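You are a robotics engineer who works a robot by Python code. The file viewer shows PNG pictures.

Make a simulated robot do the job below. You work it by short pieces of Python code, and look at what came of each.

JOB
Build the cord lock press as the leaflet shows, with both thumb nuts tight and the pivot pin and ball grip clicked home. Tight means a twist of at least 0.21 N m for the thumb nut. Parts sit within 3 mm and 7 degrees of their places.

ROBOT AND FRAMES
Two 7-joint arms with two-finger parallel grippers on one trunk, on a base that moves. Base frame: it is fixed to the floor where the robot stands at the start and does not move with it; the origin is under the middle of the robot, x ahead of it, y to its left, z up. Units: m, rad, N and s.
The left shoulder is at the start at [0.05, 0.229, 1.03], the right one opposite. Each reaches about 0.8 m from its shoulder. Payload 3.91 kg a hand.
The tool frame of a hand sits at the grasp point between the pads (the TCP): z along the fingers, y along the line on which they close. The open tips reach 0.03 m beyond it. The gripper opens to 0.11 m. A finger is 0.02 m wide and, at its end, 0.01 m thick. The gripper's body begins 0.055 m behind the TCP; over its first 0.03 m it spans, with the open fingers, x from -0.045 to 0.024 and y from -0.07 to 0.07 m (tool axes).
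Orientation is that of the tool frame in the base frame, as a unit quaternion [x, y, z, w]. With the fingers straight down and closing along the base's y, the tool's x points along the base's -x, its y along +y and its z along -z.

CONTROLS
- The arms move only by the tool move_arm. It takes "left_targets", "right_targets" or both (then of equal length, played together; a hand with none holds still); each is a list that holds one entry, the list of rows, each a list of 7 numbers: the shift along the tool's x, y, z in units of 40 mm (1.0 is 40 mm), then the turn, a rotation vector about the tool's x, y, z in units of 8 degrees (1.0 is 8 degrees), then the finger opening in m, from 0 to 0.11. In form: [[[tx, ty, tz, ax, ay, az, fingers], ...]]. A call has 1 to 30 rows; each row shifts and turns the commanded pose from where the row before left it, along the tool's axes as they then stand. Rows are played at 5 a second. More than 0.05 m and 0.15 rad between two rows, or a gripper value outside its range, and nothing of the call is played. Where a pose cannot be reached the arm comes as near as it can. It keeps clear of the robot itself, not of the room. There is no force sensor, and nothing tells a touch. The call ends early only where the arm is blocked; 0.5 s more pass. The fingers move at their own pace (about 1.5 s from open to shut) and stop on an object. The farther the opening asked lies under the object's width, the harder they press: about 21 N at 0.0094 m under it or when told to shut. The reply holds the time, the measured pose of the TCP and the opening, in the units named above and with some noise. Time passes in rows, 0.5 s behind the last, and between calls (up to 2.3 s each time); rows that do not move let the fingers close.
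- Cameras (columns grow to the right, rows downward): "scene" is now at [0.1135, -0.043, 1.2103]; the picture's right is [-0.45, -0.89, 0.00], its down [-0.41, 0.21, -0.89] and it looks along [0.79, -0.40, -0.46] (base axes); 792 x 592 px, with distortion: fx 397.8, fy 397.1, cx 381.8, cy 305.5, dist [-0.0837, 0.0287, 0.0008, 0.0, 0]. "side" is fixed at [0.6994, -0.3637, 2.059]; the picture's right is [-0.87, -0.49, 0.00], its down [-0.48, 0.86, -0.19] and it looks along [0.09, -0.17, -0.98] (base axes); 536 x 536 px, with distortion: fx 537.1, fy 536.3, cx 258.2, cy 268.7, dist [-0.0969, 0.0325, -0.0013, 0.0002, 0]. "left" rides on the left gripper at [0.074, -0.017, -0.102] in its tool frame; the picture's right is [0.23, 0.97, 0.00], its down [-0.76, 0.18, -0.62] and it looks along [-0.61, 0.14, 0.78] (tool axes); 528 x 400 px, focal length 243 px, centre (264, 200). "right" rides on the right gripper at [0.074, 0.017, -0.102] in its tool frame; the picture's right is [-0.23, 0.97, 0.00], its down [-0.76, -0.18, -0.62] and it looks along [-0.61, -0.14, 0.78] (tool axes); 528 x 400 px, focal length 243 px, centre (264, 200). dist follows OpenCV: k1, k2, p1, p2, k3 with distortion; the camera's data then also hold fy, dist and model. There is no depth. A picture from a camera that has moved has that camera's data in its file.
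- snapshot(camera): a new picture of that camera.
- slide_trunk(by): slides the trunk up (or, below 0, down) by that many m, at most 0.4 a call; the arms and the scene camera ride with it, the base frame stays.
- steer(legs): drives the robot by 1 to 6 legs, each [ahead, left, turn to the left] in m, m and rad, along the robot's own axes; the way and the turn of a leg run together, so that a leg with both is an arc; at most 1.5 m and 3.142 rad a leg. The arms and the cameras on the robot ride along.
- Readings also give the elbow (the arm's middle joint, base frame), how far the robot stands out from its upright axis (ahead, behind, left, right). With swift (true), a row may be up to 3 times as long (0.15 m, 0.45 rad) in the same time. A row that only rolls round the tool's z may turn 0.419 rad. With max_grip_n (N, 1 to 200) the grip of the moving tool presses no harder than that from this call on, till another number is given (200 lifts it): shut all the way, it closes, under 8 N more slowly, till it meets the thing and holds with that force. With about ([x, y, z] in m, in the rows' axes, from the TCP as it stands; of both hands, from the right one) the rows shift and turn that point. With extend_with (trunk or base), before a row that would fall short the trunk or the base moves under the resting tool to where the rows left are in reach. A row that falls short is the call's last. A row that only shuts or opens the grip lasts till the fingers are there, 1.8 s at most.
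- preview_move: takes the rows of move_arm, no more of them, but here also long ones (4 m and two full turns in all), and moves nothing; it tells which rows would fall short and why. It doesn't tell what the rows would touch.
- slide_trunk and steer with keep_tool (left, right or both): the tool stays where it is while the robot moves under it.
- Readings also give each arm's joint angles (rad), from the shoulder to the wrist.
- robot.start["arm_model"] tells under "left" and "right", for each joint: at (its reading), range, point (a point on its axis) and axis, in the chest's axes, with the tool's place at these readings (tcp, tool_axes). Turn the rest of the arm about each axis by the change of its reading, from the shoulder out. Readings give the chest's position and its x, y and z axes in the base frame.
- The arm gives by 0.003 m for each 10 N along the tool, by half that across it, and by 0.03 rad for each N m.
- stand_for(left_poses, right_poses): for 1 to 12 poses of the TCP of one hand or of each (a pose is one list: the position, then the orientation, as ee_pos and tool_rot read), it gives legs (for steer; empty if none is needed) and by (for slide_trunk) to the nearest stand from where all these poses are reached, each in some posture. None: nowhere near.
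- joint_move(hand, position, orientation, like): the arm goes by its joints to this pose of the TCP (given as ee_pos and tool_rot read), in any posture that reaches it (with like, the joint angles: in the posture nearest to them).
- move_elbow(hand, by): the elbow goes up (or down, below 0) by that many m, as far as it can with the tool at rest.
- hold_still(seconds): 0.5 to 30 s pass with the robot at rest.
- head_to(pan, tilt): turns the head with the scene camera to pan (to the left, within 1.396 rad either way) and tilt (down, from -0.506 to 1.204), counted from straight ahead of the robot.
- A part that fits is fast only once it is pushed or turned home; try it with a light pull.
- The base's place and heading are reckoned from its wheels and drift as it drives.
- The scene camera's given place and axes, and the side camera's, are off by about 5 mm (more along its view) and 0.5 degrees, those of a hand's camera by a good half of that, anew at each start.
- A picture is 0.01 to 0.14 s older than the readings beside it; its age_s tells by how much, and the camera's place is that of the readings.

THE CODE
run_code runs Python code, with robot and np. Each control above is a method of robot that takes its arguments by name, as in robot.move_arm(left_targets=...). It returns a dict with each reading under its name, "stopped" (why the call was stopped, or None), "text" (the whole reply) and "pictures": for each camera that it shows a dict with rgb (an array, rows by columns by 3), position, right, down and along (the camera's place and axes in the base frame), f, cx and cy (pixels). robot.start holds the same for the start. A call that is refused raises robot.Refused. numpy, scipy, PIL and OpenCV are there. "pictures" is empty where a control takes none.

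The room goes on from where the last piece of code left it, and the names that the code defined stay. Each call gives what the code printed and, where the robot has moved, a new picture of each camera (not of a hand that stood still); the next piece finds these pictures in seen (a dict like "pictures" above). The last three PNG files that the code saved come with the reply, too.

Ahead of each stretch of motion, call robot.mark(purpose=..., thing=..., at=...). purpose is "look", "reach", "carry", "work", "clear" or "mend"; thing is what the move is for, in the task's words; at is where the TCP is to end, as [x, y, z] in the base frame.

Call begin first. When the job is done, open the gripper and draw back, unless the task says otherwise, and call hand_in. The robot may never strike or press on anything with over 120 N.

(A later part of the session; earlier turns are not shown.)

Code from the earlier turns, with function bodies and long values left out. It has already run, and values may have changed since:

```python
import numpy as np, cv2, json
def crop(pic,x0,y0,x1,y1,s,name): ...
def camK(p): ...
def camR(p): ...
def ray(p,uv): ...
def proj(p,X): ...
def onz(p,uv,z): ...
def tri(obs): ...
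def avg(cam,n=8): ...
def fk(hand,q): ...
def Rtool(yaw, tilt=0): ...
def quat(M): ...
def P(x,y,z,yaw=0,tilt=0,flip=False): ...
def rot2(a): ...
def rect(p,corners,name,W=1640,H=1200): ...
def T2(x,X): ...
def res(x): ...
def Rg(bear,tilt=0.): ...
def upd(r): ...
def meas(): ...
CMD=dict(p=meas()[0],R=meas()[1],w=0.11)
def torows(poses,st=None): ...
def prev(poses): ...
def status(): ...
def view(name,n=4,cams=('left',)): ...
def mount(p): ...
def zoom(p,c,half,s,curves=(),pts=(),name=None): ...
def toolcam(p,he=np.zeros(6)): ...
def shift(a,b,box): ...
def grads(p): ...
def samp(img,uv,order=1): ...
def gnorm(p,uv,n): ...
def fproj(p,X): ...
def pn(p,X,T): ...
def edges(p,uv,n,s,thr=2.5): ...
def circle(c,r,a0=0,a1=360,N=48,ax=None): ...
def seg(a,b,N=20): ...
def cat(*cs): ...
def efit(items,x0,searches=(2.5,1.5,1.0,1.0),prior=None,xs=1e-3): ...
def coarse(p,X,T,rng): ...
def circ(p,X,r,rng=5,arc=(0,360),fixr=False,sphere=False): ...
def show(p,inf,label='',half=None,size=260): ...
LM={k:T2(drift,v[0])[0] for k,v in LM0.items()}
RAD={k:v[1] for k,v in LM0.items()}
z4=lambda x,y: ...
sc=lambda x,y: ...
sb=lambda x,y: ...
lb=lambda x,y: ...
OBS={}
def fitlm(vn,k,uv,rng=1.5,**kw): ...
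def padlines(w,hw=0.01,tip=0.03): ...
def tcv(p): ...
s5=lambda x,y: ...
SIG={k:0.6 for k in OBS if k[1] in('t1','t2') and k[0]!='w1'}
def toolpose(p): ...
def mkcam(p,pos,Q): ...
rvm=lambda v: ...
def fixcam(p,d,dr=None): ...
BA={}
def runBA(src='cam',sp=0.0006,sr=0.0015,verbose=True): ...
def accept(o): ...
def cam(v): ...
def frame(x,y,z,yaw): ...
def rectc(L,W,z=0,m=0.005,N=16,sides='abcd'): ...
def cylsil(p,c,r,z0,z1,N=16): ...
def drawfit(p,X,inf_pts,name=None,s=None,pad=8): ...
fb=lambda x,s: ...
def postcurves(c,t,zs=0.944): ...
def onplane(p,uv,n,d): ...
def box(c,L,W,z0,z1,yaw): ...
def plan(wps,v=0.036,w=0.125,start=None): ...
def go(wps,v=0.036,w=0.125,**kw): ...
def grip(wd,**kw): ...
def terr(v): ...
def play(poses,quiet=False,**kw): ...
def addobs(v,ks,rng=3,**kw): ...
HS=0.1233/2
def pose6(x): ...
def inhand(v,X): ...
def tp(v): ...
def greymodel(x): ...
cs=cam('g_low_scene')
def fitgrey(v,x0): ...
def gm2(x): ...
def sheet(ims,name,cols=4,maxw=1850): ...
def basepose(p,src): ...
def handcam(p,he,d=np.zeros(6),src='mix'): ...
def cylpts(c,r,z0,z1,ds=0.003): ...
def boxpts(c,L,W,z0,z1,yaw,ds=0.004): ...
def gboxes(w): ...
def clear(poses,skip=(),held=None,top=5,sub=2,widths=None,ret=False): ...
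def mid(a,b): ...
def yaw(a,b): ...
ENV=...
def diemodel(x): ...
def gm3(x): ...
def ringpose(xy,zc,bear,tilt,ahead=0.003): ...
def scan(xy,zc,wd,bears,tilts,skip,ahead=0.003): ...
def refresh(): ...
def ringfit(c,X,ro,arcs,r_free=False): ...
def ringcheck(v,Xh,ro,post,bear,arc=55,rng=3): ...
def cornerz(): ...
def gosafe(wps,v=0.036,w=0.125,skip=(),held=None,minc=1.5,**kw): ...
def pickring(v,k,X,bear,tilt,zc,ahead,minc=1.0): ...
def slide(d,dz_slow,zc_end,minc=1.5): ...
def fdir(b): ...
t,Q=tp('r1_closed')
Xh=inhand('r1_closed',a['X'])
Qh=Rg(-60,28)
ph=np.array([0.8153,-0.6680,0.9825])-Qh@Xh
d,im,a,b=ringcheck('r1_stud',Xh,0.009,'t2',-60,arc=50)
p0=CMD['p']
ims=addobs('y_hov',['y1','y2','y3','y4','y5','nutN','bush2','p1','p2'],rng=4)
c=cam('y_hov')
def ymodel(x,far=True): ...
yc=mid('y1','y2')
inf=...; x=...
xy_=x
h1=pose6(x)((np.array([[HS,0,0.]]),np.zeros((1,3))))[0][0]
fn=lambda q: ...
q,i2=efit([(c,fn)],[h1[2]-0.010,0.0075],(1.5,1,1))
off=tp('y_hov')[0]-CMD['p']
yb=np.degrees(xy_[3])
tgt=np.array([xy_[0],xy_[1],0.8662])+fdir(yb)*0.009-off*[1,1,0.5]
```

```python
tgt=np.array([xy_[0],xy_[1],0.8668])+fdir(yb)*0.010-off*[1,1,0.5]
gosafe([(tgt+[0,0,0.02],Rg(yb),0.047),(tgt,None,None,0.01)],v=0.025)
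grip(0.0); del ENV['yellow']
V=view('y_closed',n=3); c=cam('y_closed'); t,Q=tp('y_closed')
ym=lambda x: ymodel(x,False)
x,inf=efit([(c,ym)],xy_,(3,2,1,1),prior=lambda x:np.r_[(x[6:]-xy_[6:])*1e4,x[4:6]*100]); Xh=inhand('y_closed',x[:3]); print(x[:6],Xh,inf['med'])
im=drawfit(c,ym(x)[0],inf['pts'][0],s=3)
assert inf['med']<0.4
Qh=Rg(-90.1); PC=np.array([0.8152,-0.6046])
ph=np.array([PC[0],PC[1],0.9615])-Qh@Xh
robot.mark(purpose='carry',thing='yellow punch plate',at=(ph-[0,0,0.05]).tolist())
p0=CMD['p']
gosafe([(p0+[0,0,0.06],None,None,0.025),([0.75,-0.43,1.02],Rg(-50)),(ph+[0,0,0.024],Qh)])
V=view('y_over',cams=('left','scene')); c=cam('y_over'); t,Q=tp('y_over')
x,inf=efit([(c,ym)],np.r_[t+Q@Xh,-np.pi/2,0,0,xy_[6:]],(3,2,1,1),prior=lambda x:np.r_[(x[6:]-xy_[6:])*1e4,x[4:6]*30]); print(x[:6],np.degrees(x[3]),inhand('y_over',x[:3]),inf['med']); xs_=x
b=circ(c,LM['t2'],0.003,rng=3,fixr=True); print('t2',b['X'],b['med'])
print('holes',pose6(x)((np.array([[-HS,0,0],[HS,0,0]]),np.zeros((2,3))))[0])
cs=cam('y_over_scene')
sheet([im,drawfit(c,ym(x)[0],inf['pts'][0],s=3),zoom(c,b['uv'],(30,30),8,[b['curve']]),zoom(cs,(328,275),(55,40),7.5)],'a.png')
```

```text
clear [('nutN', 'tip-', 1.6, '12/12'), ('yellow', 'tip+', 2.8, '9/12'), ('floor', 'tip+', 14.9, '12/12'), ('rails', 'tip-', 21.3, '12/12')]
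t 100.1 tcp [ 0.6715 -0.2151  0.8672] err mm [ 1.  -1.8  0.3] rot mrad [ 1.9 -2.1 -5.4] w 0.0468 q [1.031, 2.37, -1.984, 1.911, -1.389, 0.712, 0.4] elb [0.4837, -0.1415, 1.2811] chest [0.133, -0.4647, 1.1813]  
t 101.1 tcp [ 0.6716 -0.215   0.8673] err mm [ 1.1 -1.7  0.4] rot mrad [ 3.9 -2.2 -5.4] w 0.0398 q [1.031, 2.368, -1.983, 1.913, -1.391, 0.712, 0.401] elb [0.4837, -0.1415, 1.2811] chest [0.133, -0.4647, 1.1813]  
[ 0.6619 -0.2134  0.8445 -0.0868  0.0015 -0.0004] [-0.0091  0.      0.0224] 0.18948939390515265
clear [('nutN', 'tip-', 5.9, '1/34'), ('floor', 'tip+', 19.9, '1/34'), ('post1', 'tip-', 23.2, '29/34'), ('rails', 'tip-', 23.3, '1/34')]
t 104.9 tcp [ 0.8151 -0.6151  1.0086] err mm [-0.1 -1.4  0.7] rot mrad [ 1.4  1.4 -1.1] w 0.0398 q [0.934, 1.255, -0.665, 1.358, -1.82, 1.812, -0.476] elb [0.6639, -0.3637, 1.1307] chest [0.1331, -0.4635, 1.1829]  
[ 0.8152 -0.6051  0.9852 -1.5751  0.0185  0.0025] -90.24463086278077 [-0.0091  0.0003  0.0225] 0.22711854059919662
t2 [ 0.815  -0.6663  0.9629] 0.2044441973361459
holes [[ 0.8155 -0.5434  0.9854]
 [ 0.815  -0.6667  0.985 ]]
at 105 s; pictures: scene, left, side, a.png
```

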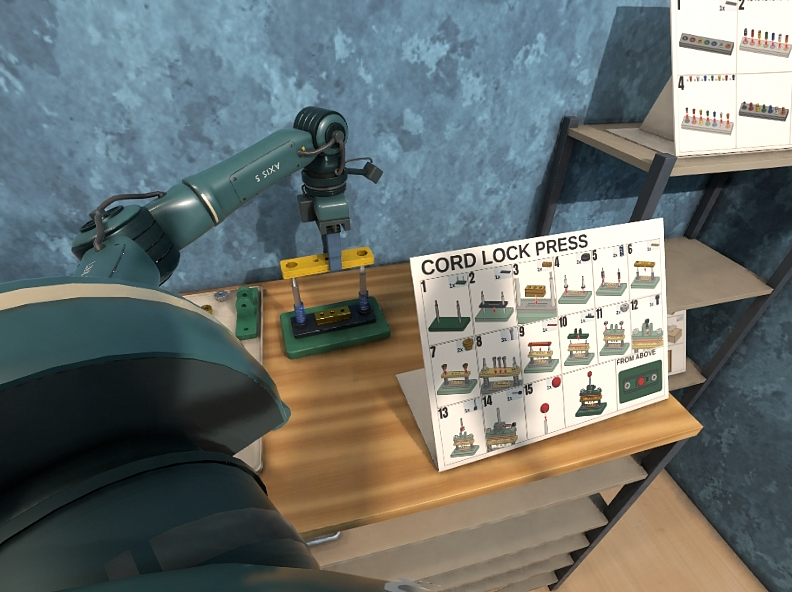

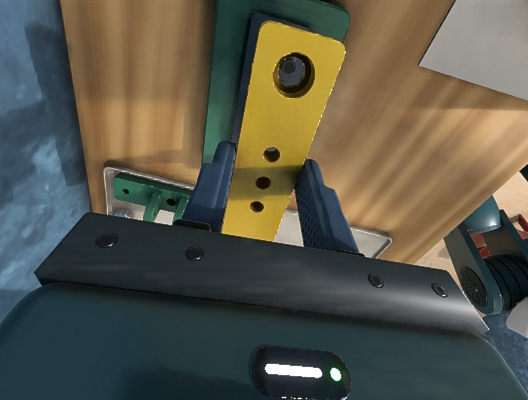

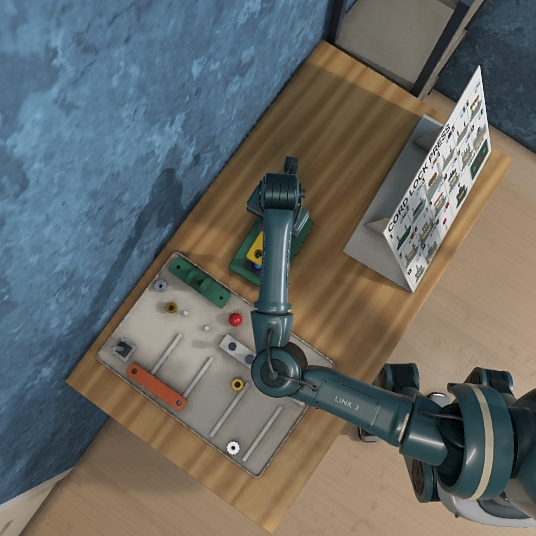

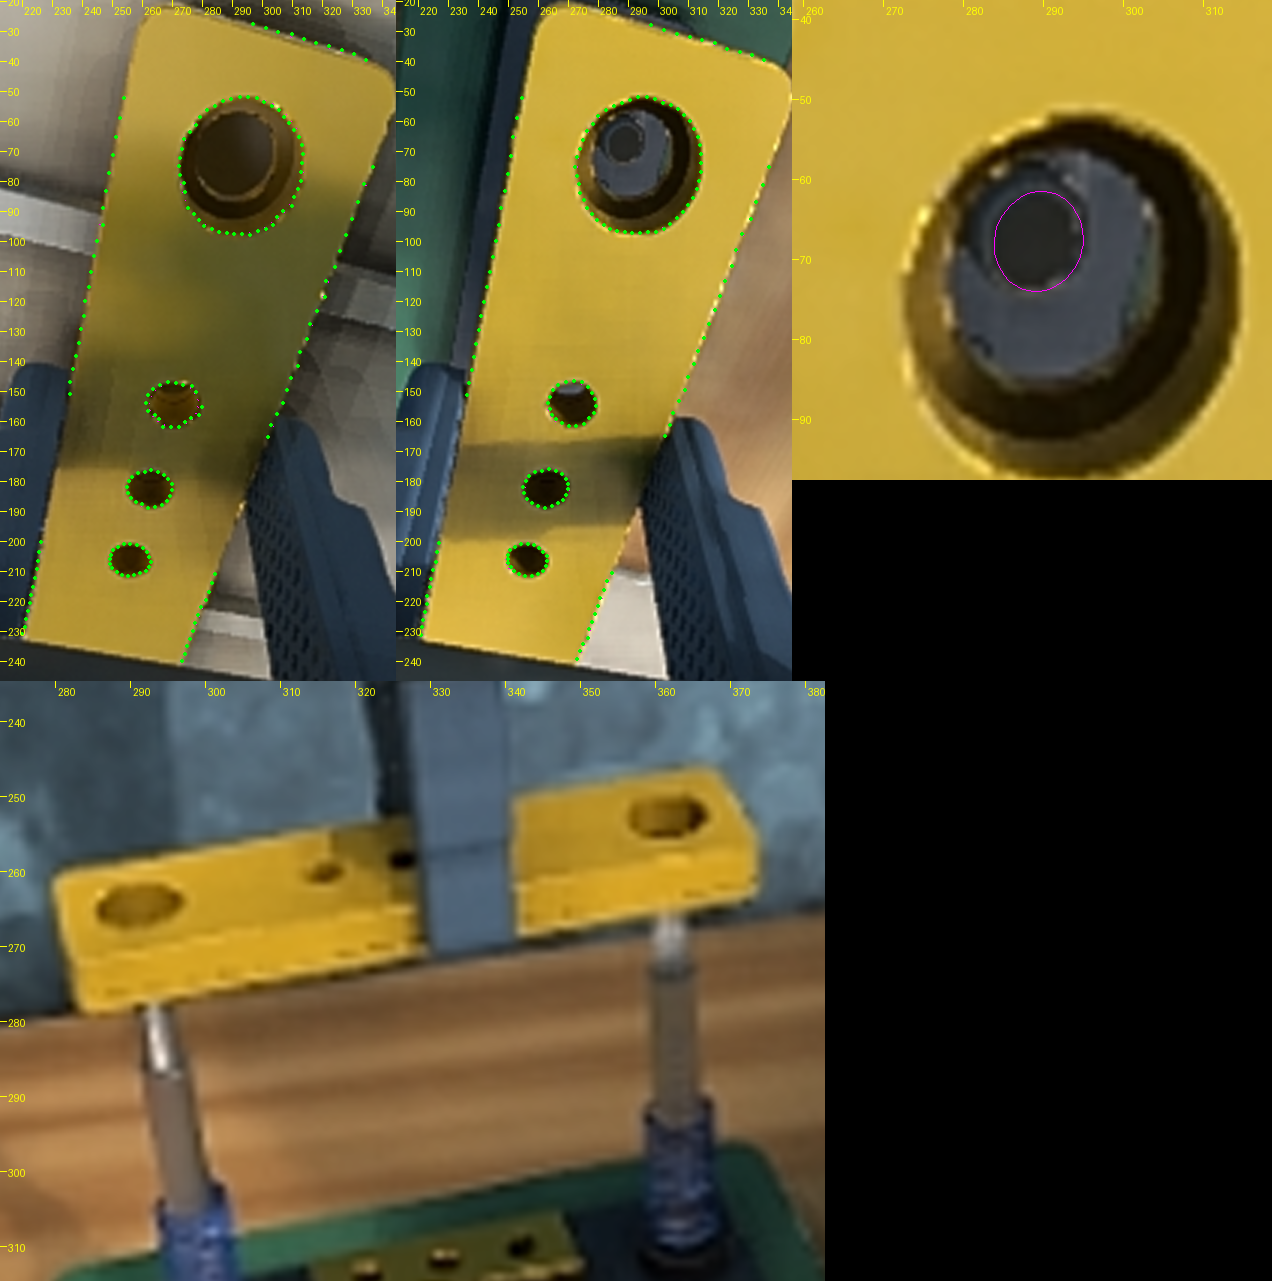

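```python
OBS[('y_over','t2')]=b['uv']; SIG[('y_over','t2')]=0.4
go([(CMD['p']+[0,0.0003,-0.026],Rg(-90.0))],v=0.009)
def platecheck(v,model,Xh,xd_,n=6):
    c=cam(v); t,Q=tp(v)
    x,inf=efit([(c,model)],np.r_[t+Q@Xh,np.arctan2(Q[1,0],Q[0,0]),0,0,xd_[6:]],(3,2,1,1),prior=lambda x:np.r_[(x[6:]-xd_[6:])*1e4,x[4:6]*30])
    H=pose6(x)((np.array([[-HS,0,0],[HS,0,0]]),np.zeros((2,3))))[0]
    b=circ(c,LM['t2'],0.003,rng=n,fixr=True)
    print('plate',x[:6],round(np.degrees(x[3]),2),'inhand',inhand(v,x[:3]),round(inf['med'],2)); print('holes',H[0],H[1],'t2',b['X'],round(b['med'],2),'corr mm',(b['X']-H[1])[:2]*1e3)
    return x,H,b,[drawfit(c,model(x)[0],inf['pts'][0],s=3),zoom(c,b['uv'],(30,30),8,[b['curve']])]
V=view('y_stud',cams=('left','scene')); x,H,b,ims=platecheck('y_stud',ym,Xh,xy_)
sheet(ims+[zoom(cam('y_stud_scene'),(328,280),(55,35),7)],'a.png')
```

```text
t 106.1 tcp [ 0.8153 -0.6145  0.9816] err mm [ 0.1 -1.1 -0.3] rot mrad [ 1.4  1.4 -0. ] w 0.0398 q [0.871, 1.264, -0.677, 1.363, -1.81, 1.737, -0.471] elb [0.6651, -0.3578, 1.1265] chest [0.1332, -0.4635, 1.1829]  
plate [ 0.8152 -0.6048  0.959  -1.5725  0.0288  0.005 ] -90.1 inhand [-0.0091  0.0003  0.0226] 0.22
holes [ 0.8153 -0.5431  0.9593] [ 0.8151 -0.6664  0.9586] t2 [ 0.8153 -0.6665  0.9629] 0.13 corr mm [ 0.1842 -0.0723]
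at 106 s; pictures: scene, left, side, a.png
```

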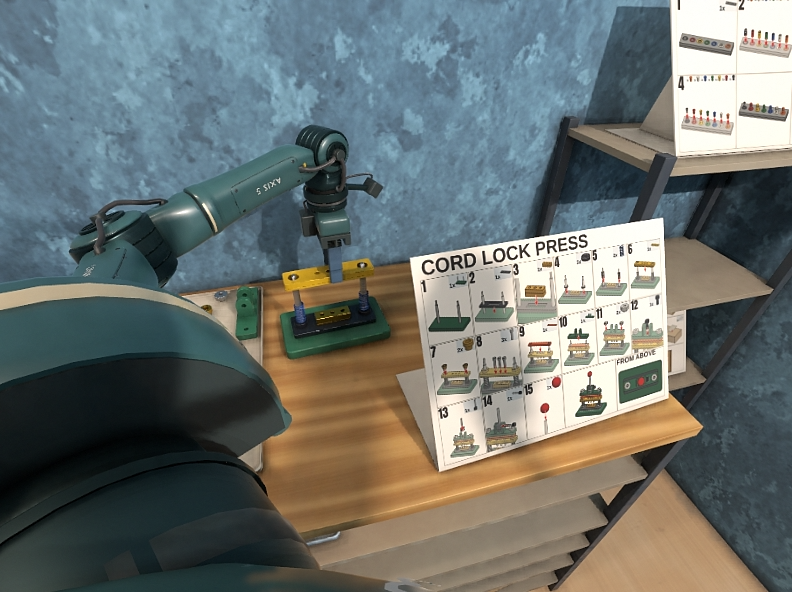

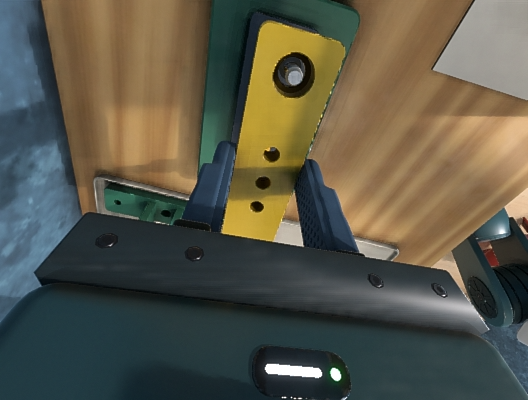

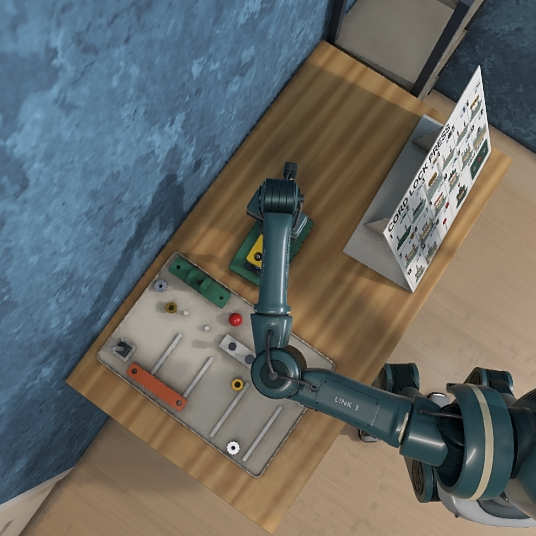

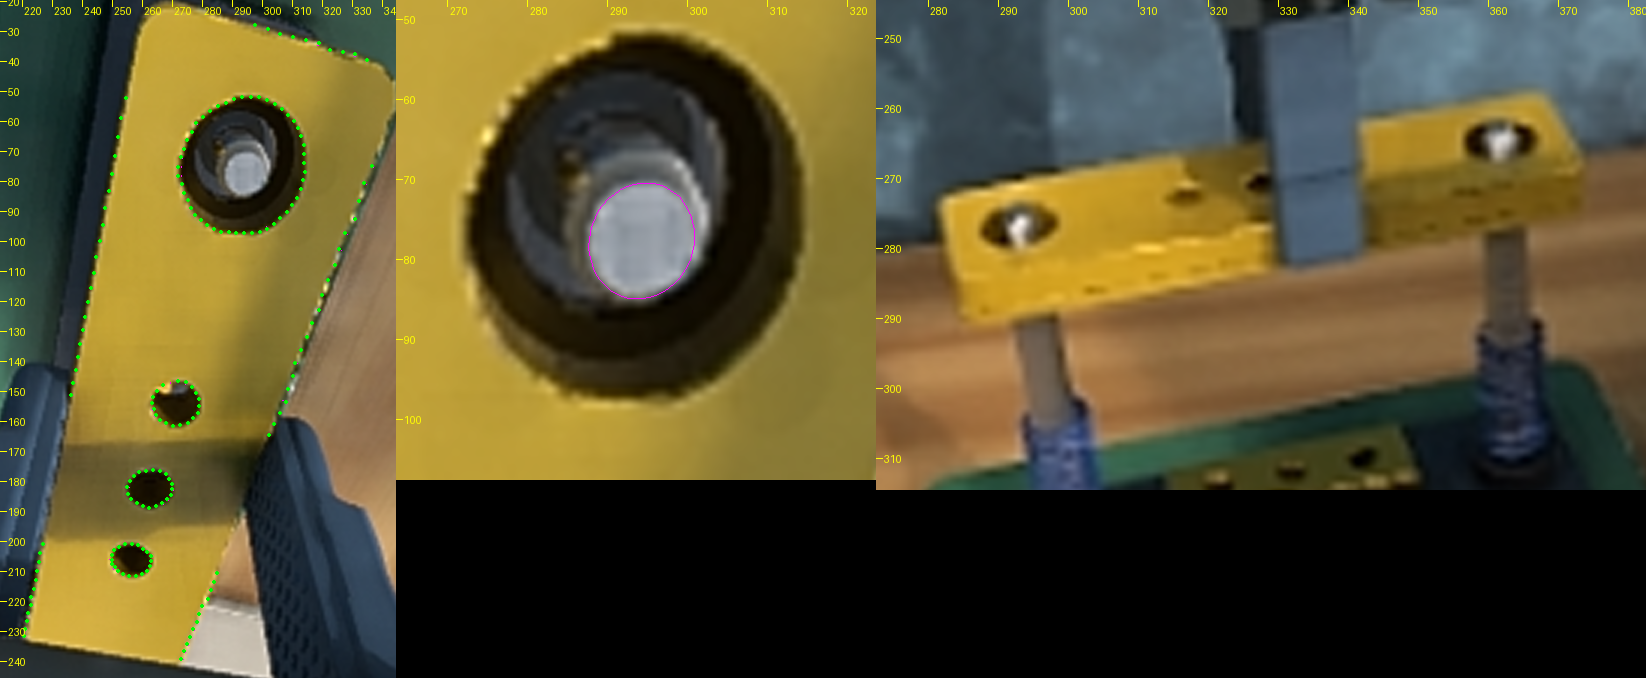

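```python
OBS[('y_stud','t2')]=b['uv']; SIG[('y_stud','t2')]=0.4
cs=cam('y_stud_scene')
cur=[fproj(cs,circle([LM[k][0],LM[k][1],z],r_,0,367.5,49)[0]) for k in('t1','t2') for z,r_ in [(0.8955,0.009),(0.8595,0.0127),(0.9626,0.003)]]+[fproj(cs,b_) for b_ in box(x,0.159,0.04,x[2]-0.014,x[2],x[3])]
im0=zoom(cs,(328,295),(55,45),8,cur)
p=CMD['p']+[0.0002,0,0]
go([(p-[0,0,0.012],None,None,0.005),(p-[0,0,0.040],None,None,0.012),(p-[0,0,0.0483],None,None,0.005)])
V=view('y_low'); x,H,b,ims=platecheck('y_low',ym,Xh,xy_,n=10)
grip(0.054)
V=view('y_rel',cams=('left','scene')); x,H,b,ims2=platecheck('y_rel',ym,Xh,xy_,n=10)
sheet([im0,zoom(cam('y_rel_scene'),(328,295),(55,45),8),ims2[0]],'a.png')
```

```text
t 107.9 tcp [ 0.8147 -0.6136  0.9364] err mm [-0.7 -0.2  2.8] rot mrad [-1.4  1.4 -0. ] w 0.0398 q [0.784, 1.251, -0.703, 1.344, -1.815, 1.62, -0.476] elb [0.6597, -0.3555, 1.1171] chest [0.1341, -0.4639, 1.1829]  
plate [ 0.8146 -0.6052  0.9132 -1.5694  0.0023  0.0003] -89.92 inhand [-0.009   0.0002  0.0222] 0.27
holes [ 0.8145 -0.5436  0.9132] [ 0.8147 -0.6669  0.9132] t2 [ 0.8147 -0.6665  0.9629] 0.1 corr mm [0.0269 0.3621]
t 108.6 tcp [ 0.8144 -0.6143  0.9339] err mm [-1.  -0.9  0.3] rot mrad [ 0.  0. -0.] w 0.0539 q [0.778, 1.25, -0.705, 1.344, -1.815, 1.613, -0.476] elb [0.6609, -0.357, 1.1139] chest [0.1344, -0.464, 1.1827]  
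plate [ 0.8153 -0.6053  0.9142 -1.568  -0.0004 -0.0042] -89.84 inhand [-0.009   0.0003  0.019 ] 0.24
holes [ 0.8151 -0.5436  0.9139] [ 0.8154 -0.6669  0.9145] t2 [ 0.8152 -0.6662  0.9629] 0.1 corr mm [-0.2336  0.7493]
at 109 s; pictures: scene, left, side, a.png
```

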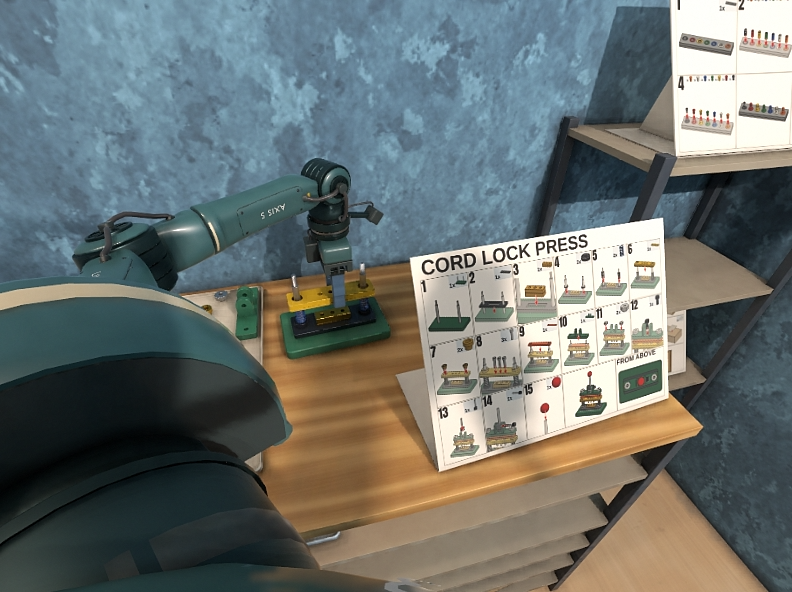

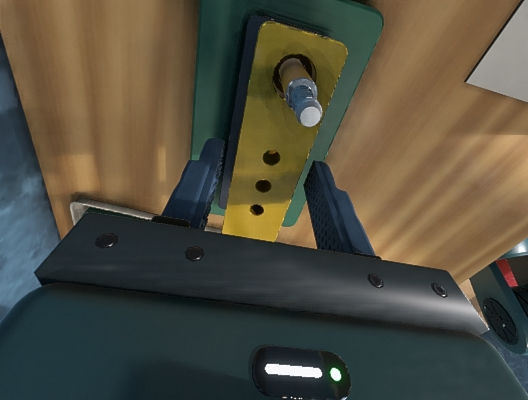

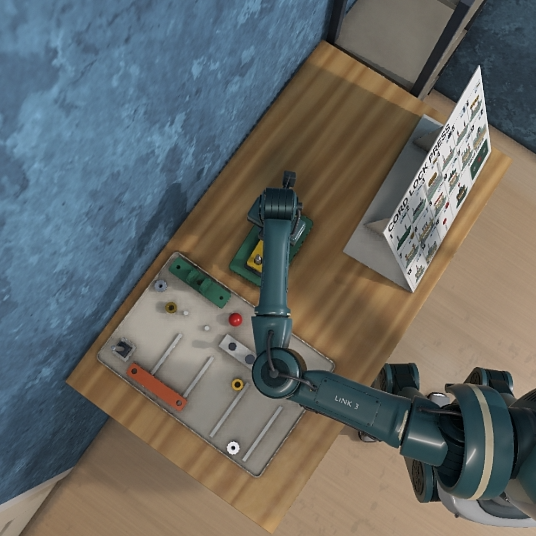

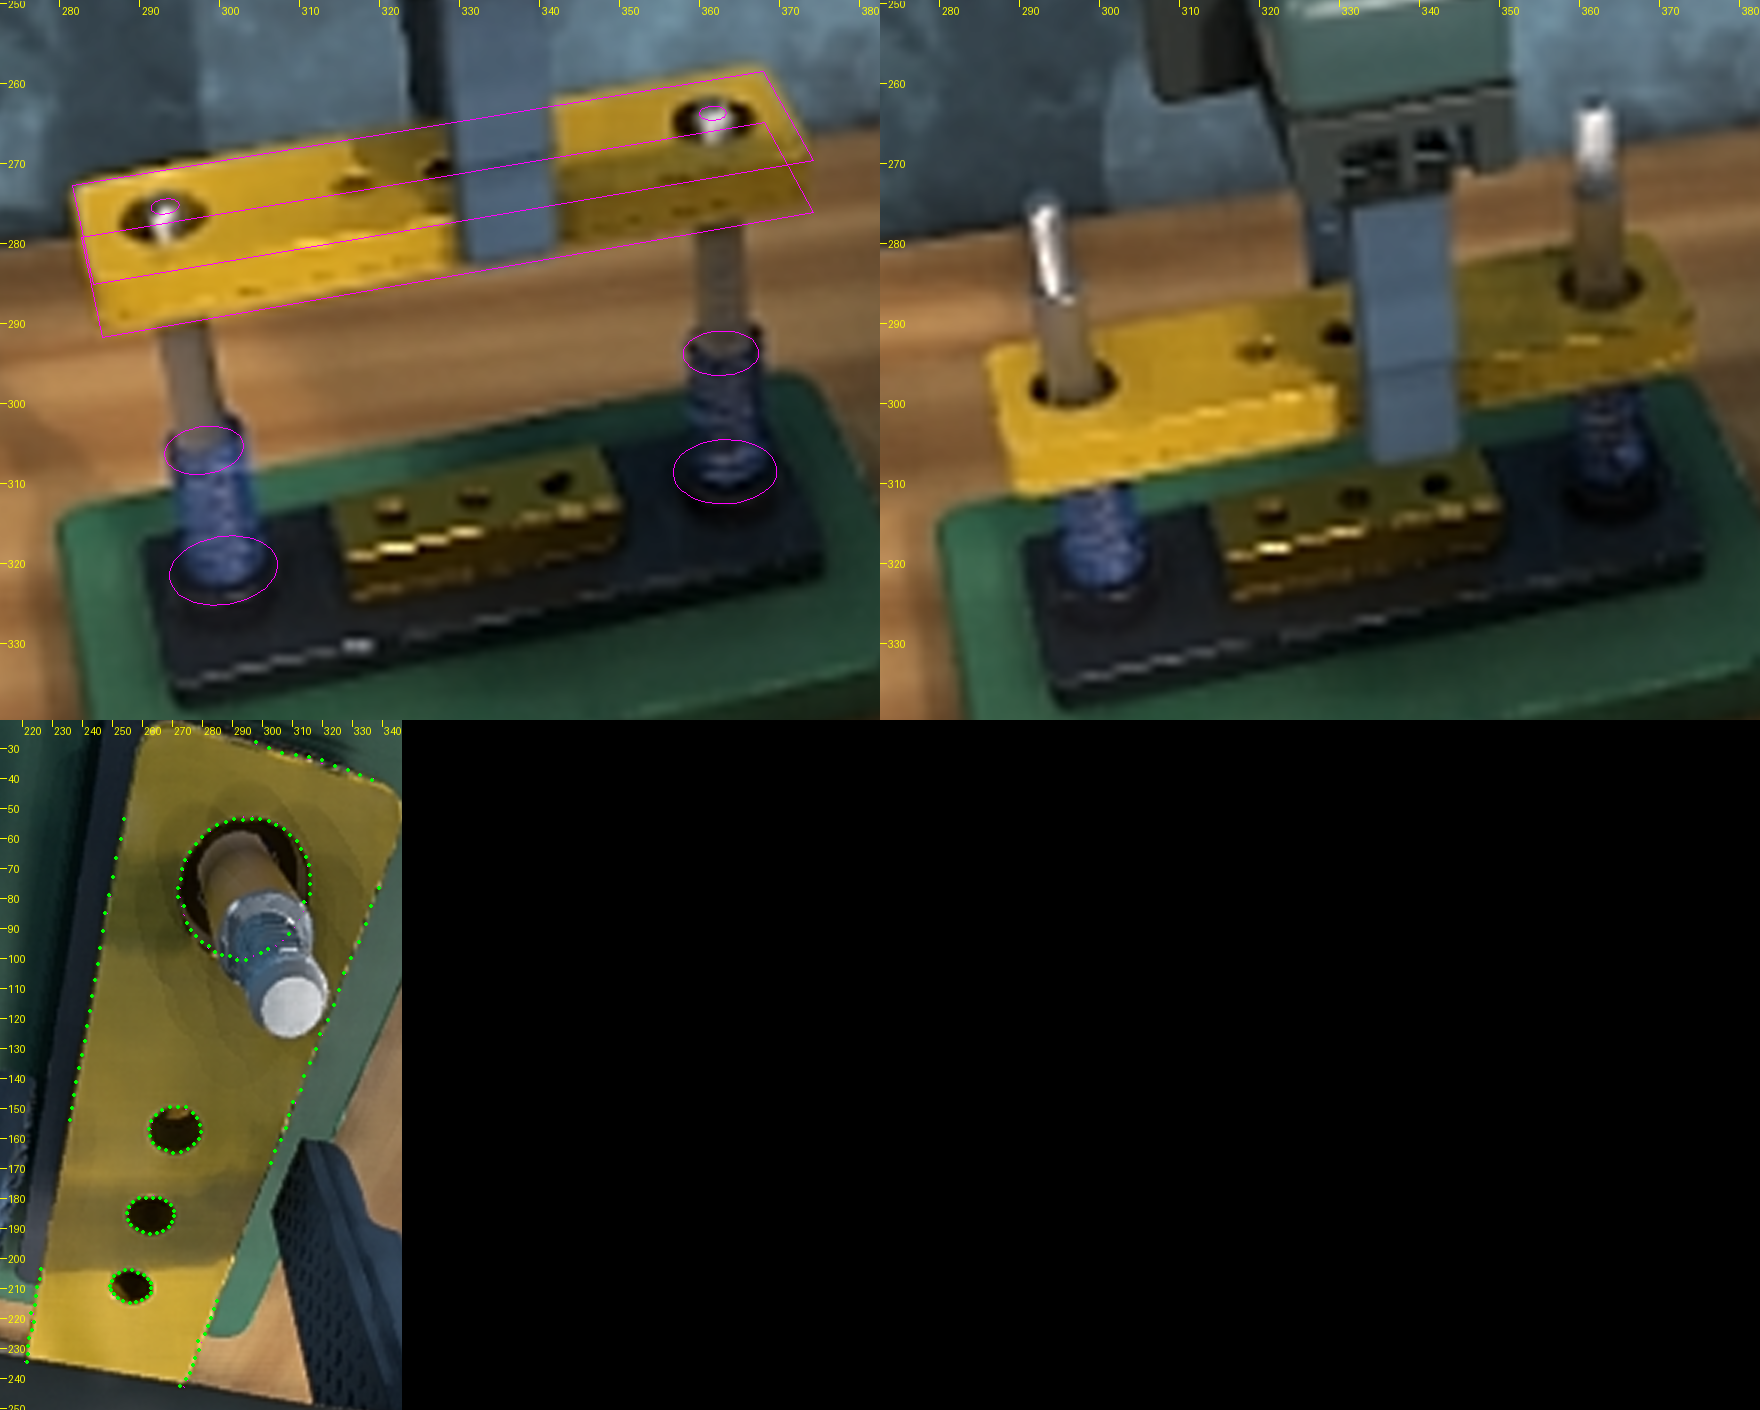

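```python
OBS[('y_rel','t2')]=b['uv']; SIG[('y_rel','t2')]=0.5
YC=np.array([0.8150,-0.6050]); YT=0.9137
ENV['yellow']=boxpts(YC,.159,.040,0.899,YT,np.pi/2)
scan(LM['bush2'],0.8335,0.038,[-90,-70,-50,-30],[28],['bush2'],0.0025)
pk,Qk=ringpose(LM['bush2'],0.8335,-70,28,0.0025)
p0=CMD['p']
robot.mark(purpose='reach',thing='brass bush',at=pk.tolist())
gosafe([(p0+[-0.003,0,0.03],None,None,0.02),([0.775,-0.595,1.005],None,0.04),([0.735,-0.44,0.99],Rg(-78,16)),(pk+[0,-0.012,0.08],Qk),(pk+[0,0,0.045],Qk)])
V=view('b2_hov'); c=cam('b2_hov')
ims=addobs('b2_hov',['bush2','plg','pin','p1','p2'],rng=3)
a=ringfit(c,LM['bush2'],0.013,[(0,360)],True); print(a['X'],a['r'],a['med'])
sheet([zoom(c,(264,135),(220,135),3,[a['curve']])]+ims,'a.png',9)
```

```text
28 -90:rails/tip+ 2.6 d0.44 | -70:rails/tip+ 2.7 d0.41 | -50:rails/tip+ 2.7 d0.38 | -30:rails/tip+ 3.6 d0.35
clear [('yellow', 'tip+', 6.7, '1/30'), ('post1', 'tip-', 24.7, '11/30'), ('bush2', 'tip+', 37.8, '30/30'), ('post2', 'rail', 38.1, '1/30')]
t 112.0 tcp [ 0.7145 -0.2824  0.9087] err mm [ 0.2  0.4 -1. ] rot mrad [ 0.2 -2.6 -1.1] w 0.0393 q [1.302, 2.482, -1.937, 1.859, -0.965, 0.719, -1.154] elb [0.4432, -0.1099, 1.2356] chest [0.1338, -0.4641, 1.1812]  
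b2_hov bush2 r 5.46 d mm [2.32 0.75] med 0.25
b2_hov plg r 10.36 d mm [0.3  0.44] med 0.25
b2_hov pin r 8.85 d mm [-0.04  1.77] med 0.14
b2_hov p1 r 5.67 d mm [1.09 1.14] med 0.15
b2_hov p2 r 5.64 d mm [0.99 0.96] med 0.26
[ 0.7177 -0.2891  0.8403] 0.012819717492038831 0.2563156020121422
at 112 s; pictures: scene, left, side, a.png
```

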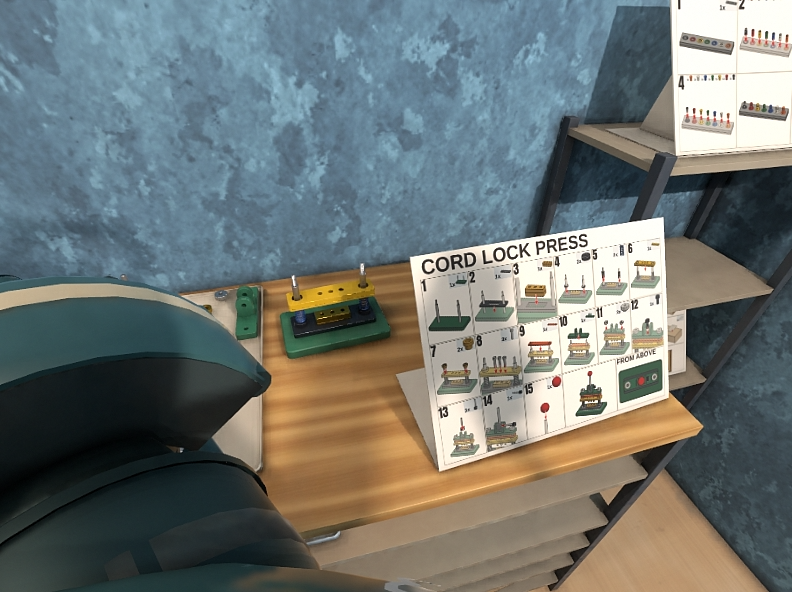

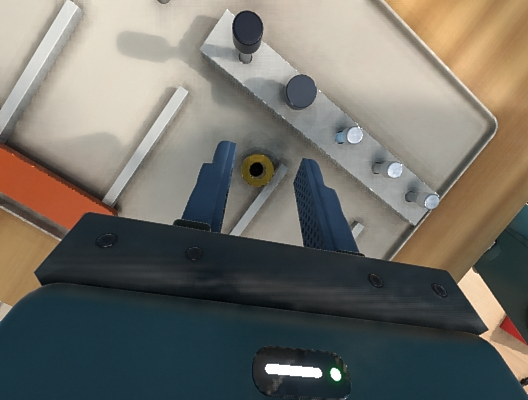

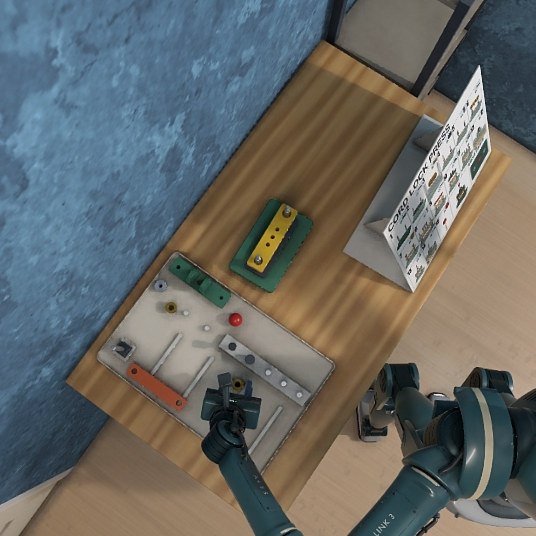

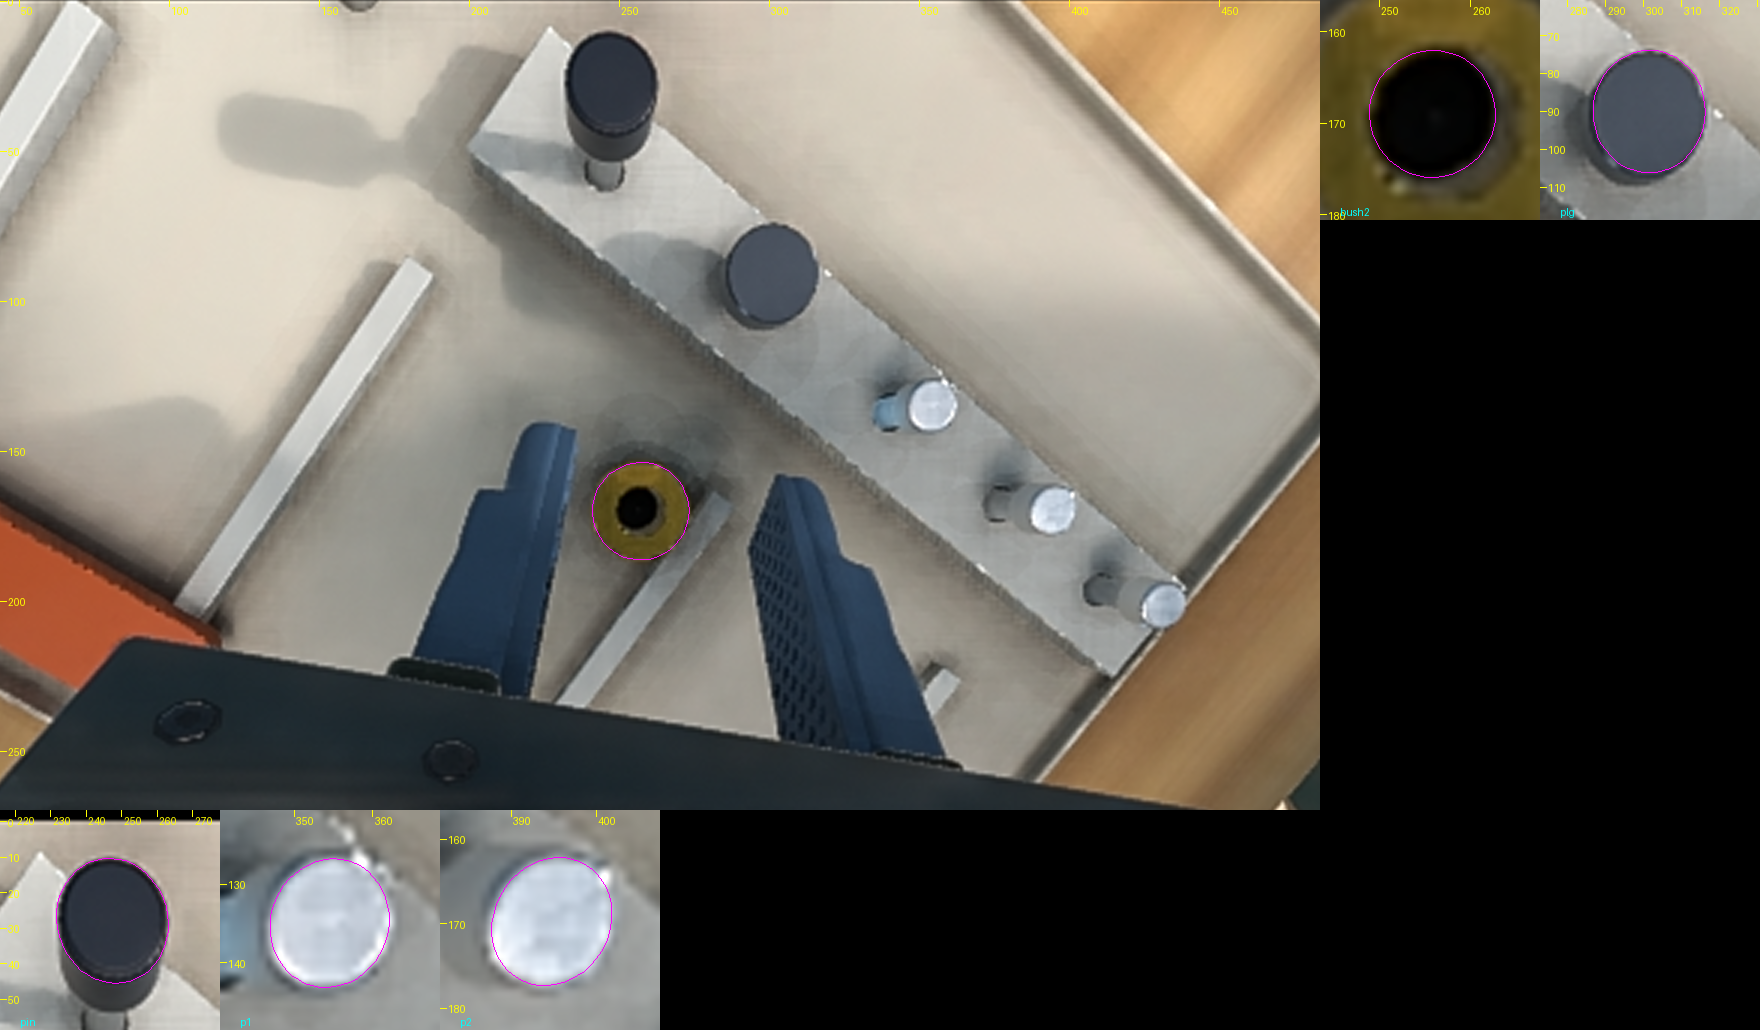

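```python
OBS[('b2_hov','bush2')]=fproj(c,a['X'])[0]; SIG[('b2_hov','bush2')]=0.4
for k in ['p1','p2','pin','plg']: SIG[('b2_hov',k)]=0.5
pickring('b2_hov','bush2',a['X'],-70,28,0.8338,0.0025)
V=view('b2_closed',n=3); c=cam('b2_closed')
a=ringfit(c,a['X'],0.0128,[(-70-50,-70+50),(110-50,110+50)]); Xh=inhand('b2_closed',a['X']); print(Xh,a['r'],a['med'])
im0=zoom(c,fproj(c,a['X'])[0],(28,26),10,[a['curve']],a['pts'][0]); Xh[1]=0
Qh=Rg(-70,28); ph=np.array([0.8160,-0.5439,0.9640])-Qh@Xh
robot.mark(purpose='carry',thing='brass bush',at=(ph-[0,0,0.042]).tolist())
p0=CMD['p']
gosafe([(p0+[0,0,0.05],None,None,0.022),([0.77,-0.43,1.005],),(ph+[0,0,0.028],Qh),(ph,None,None,0.009)],minc=1.0)
V=view('b2_stud',n=6); d,im,a,b=ringcheck('b2_stud',Xh,0.0128,'t1',-70,arc=50); sheet([im0,im],'a.png')
```

```text
clear [('rails', 'tip+', 3.7, '10/10'), ('bush2', 'tip+', 5.9, '7/10'), ('floor', 'tip+', 12.3, '10/10'), ('rack', 'tip+', 21.2, '10/10')]
t 113.5 tcp [ 0.7155 -0.282   0.8653] err mm [ 0.9 -0.2 -0.2] rot mrad [-1.3 -1.5 -1.5] w 0.0393 q [1.384, 2.417, -2.08, 1.791, -0.979, 0.644, -1.201] elb [0.4597, -0.1126, 1.2115] chest [0.1338, -0.4642, 1.1812]  
t 114.0 tcp [ 0.7155 -0.282   0.8656] err mm [ 0.9 -0.2  0.1] rot mrad [-1.3 -1.5 -1.5] w 0.0253 q [1.382, 2.417, -2.079, 1.791, -0.979, 0.644, -1.201] elb [0.4597, -0.1126, 1.2115] chest [0.1338, -0.4641, 1.1812]  
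[-0.0054  0.0005  0.0253] 0.012974296044074582 0.1336215583489478
clear [('rails', 'tip+', 7.4, '1/32'), ('post1', 'tip+', 7.8, '32/32'), ('floor', 'tip+', 16.4, '1/32'), ('rack', 'tip+', 25.6, '1/32')]
t 117.6 tcp [ 0.8147 -0.5379  0.9881] err mm [ 1.1 -0.7 -0.8] rot mrad [-1.3 -1.5 -1.5] w 0.0252 q [0.777, 1.895, -1.096, 1.733, -1.22, 0.78, -0.333] elb [0.6074, -0.2274, 1.2456] chest [0.1338, -0.4642, 1.1817]  
ring [ 0.8168 -0.5444  0.9632] 12.88 0.14 post [ 0.8156 -0.5441  0.9628] 0.3 corr mm [-1.1665  0.2293]
at 118 s; pictures: scene, left, side, a.png
```

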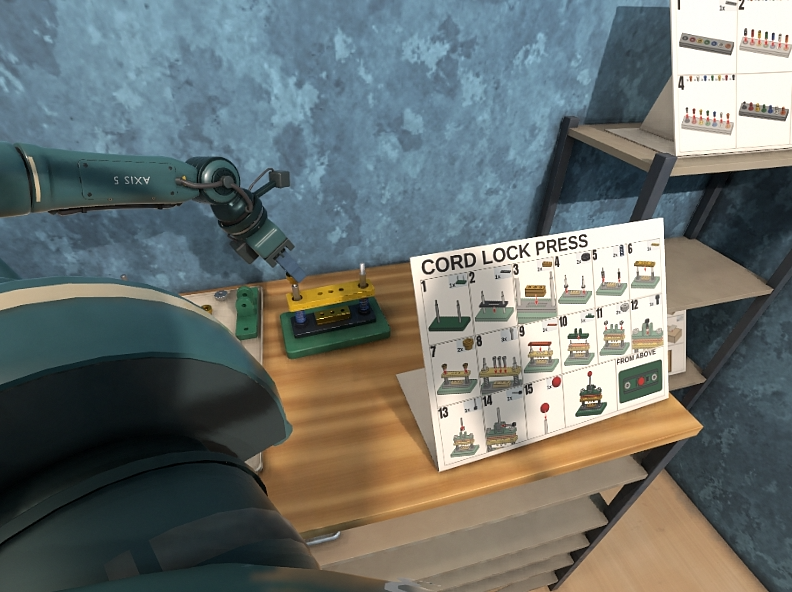

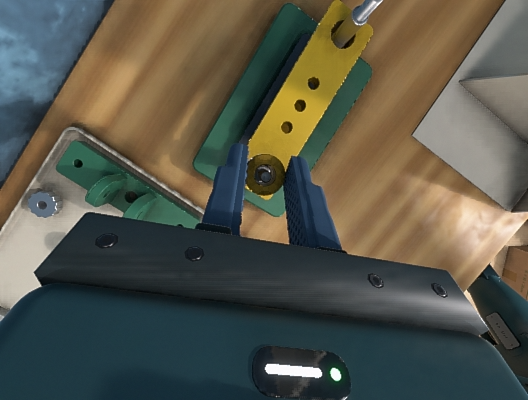

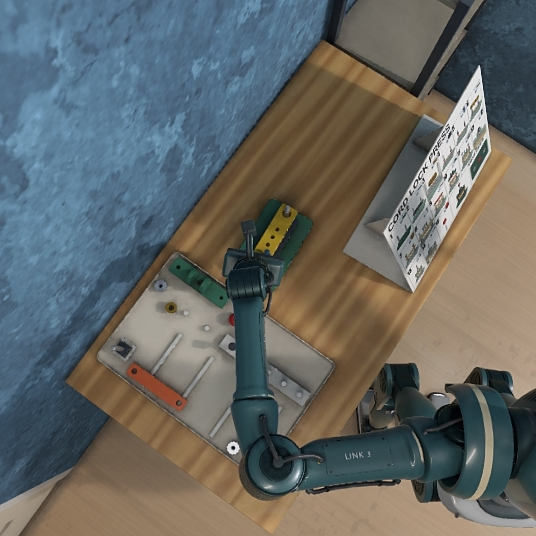

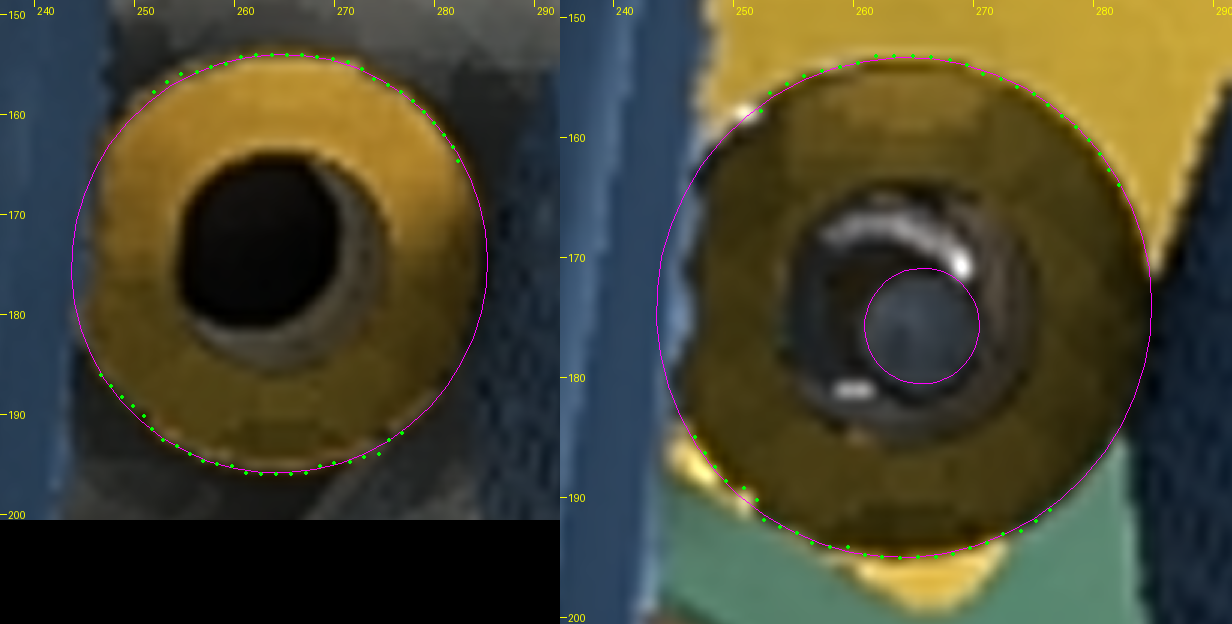

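```python
p=CMD['p']+[-0.0010,0.0003,0]
gosafe([(p-[0,0,0.0015],None,None,0.0015),(p-[0,0,0.012],None,None,0.005),(p-[0,0,0.028],None,None,0.009),(p-[0,0,0.0404],None,None,0.004)],minc=1.0)
V=view('b2_low',n=3); d,im,a,b=ringcheck('b2_low',Xh,0.0128,'t1',-70,arc=40,rng=6)
grip(0.038)
V=view('b2_rel',n=3,cams=('left','scene')); d,im2,a,b=ringcheck('b2_rel',Xh,0.0128,'t1',-70,arc=40,rng=6)
sheet([im,im2,zoom(cam('b2_rel_scene'),(305,290),(35,30),10)],'a.png')
```

```text
clear [('yellow', 'tip-', 3.6, '20/20'), ('post1', 'tip+', 6.4, '10/20'), ('sr_a', 'tip+', 21.6, '20/20'), ('die', 'tip+', 56.7, '20/20')]
t 119.8 tcp [ 0.8129 -0.5373  0.9479] err mm [ 0.3 -0.4 -0.6] rot mrad [-1.3 -1.5 -1.5] w 0.0252 q [0.742, 1.855, -1.173, 1.721, -1.236, 0.67, -0.347] elb [0.6161, -0.2373, 1.2378] chest [0.1338, -0.4642, 1.1817]  
ring [ 0.8154 -0.5443  0.9229] 12.82 0.17 post [ 0.8157 -0.544   0.9628] 0.22 corr mm [0.3901 0.3484]
t 120.4 tcp [ 0.813  -0.5372  0.9478] err mm [ 0.4 -0.3 -0.7] rot mrad [-1.3 -1.5 -1.5] w 0.0381 q [0.742, 1.855, -1.173, 1.721, -1.236, 0.67, -0.347] elb [0.6161, -0.2373, 1.2378] chest [0.1338, -0.4642, 1.1817]  
ring [ 0.8155 -0.5444  0.9228] 12.53 0.25 post [ 0.8157 -0.544   0.9628] 0.16 corr mm [0.2443 0.3758]
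at 120 s; pictures: scene, left, side, a.png
```

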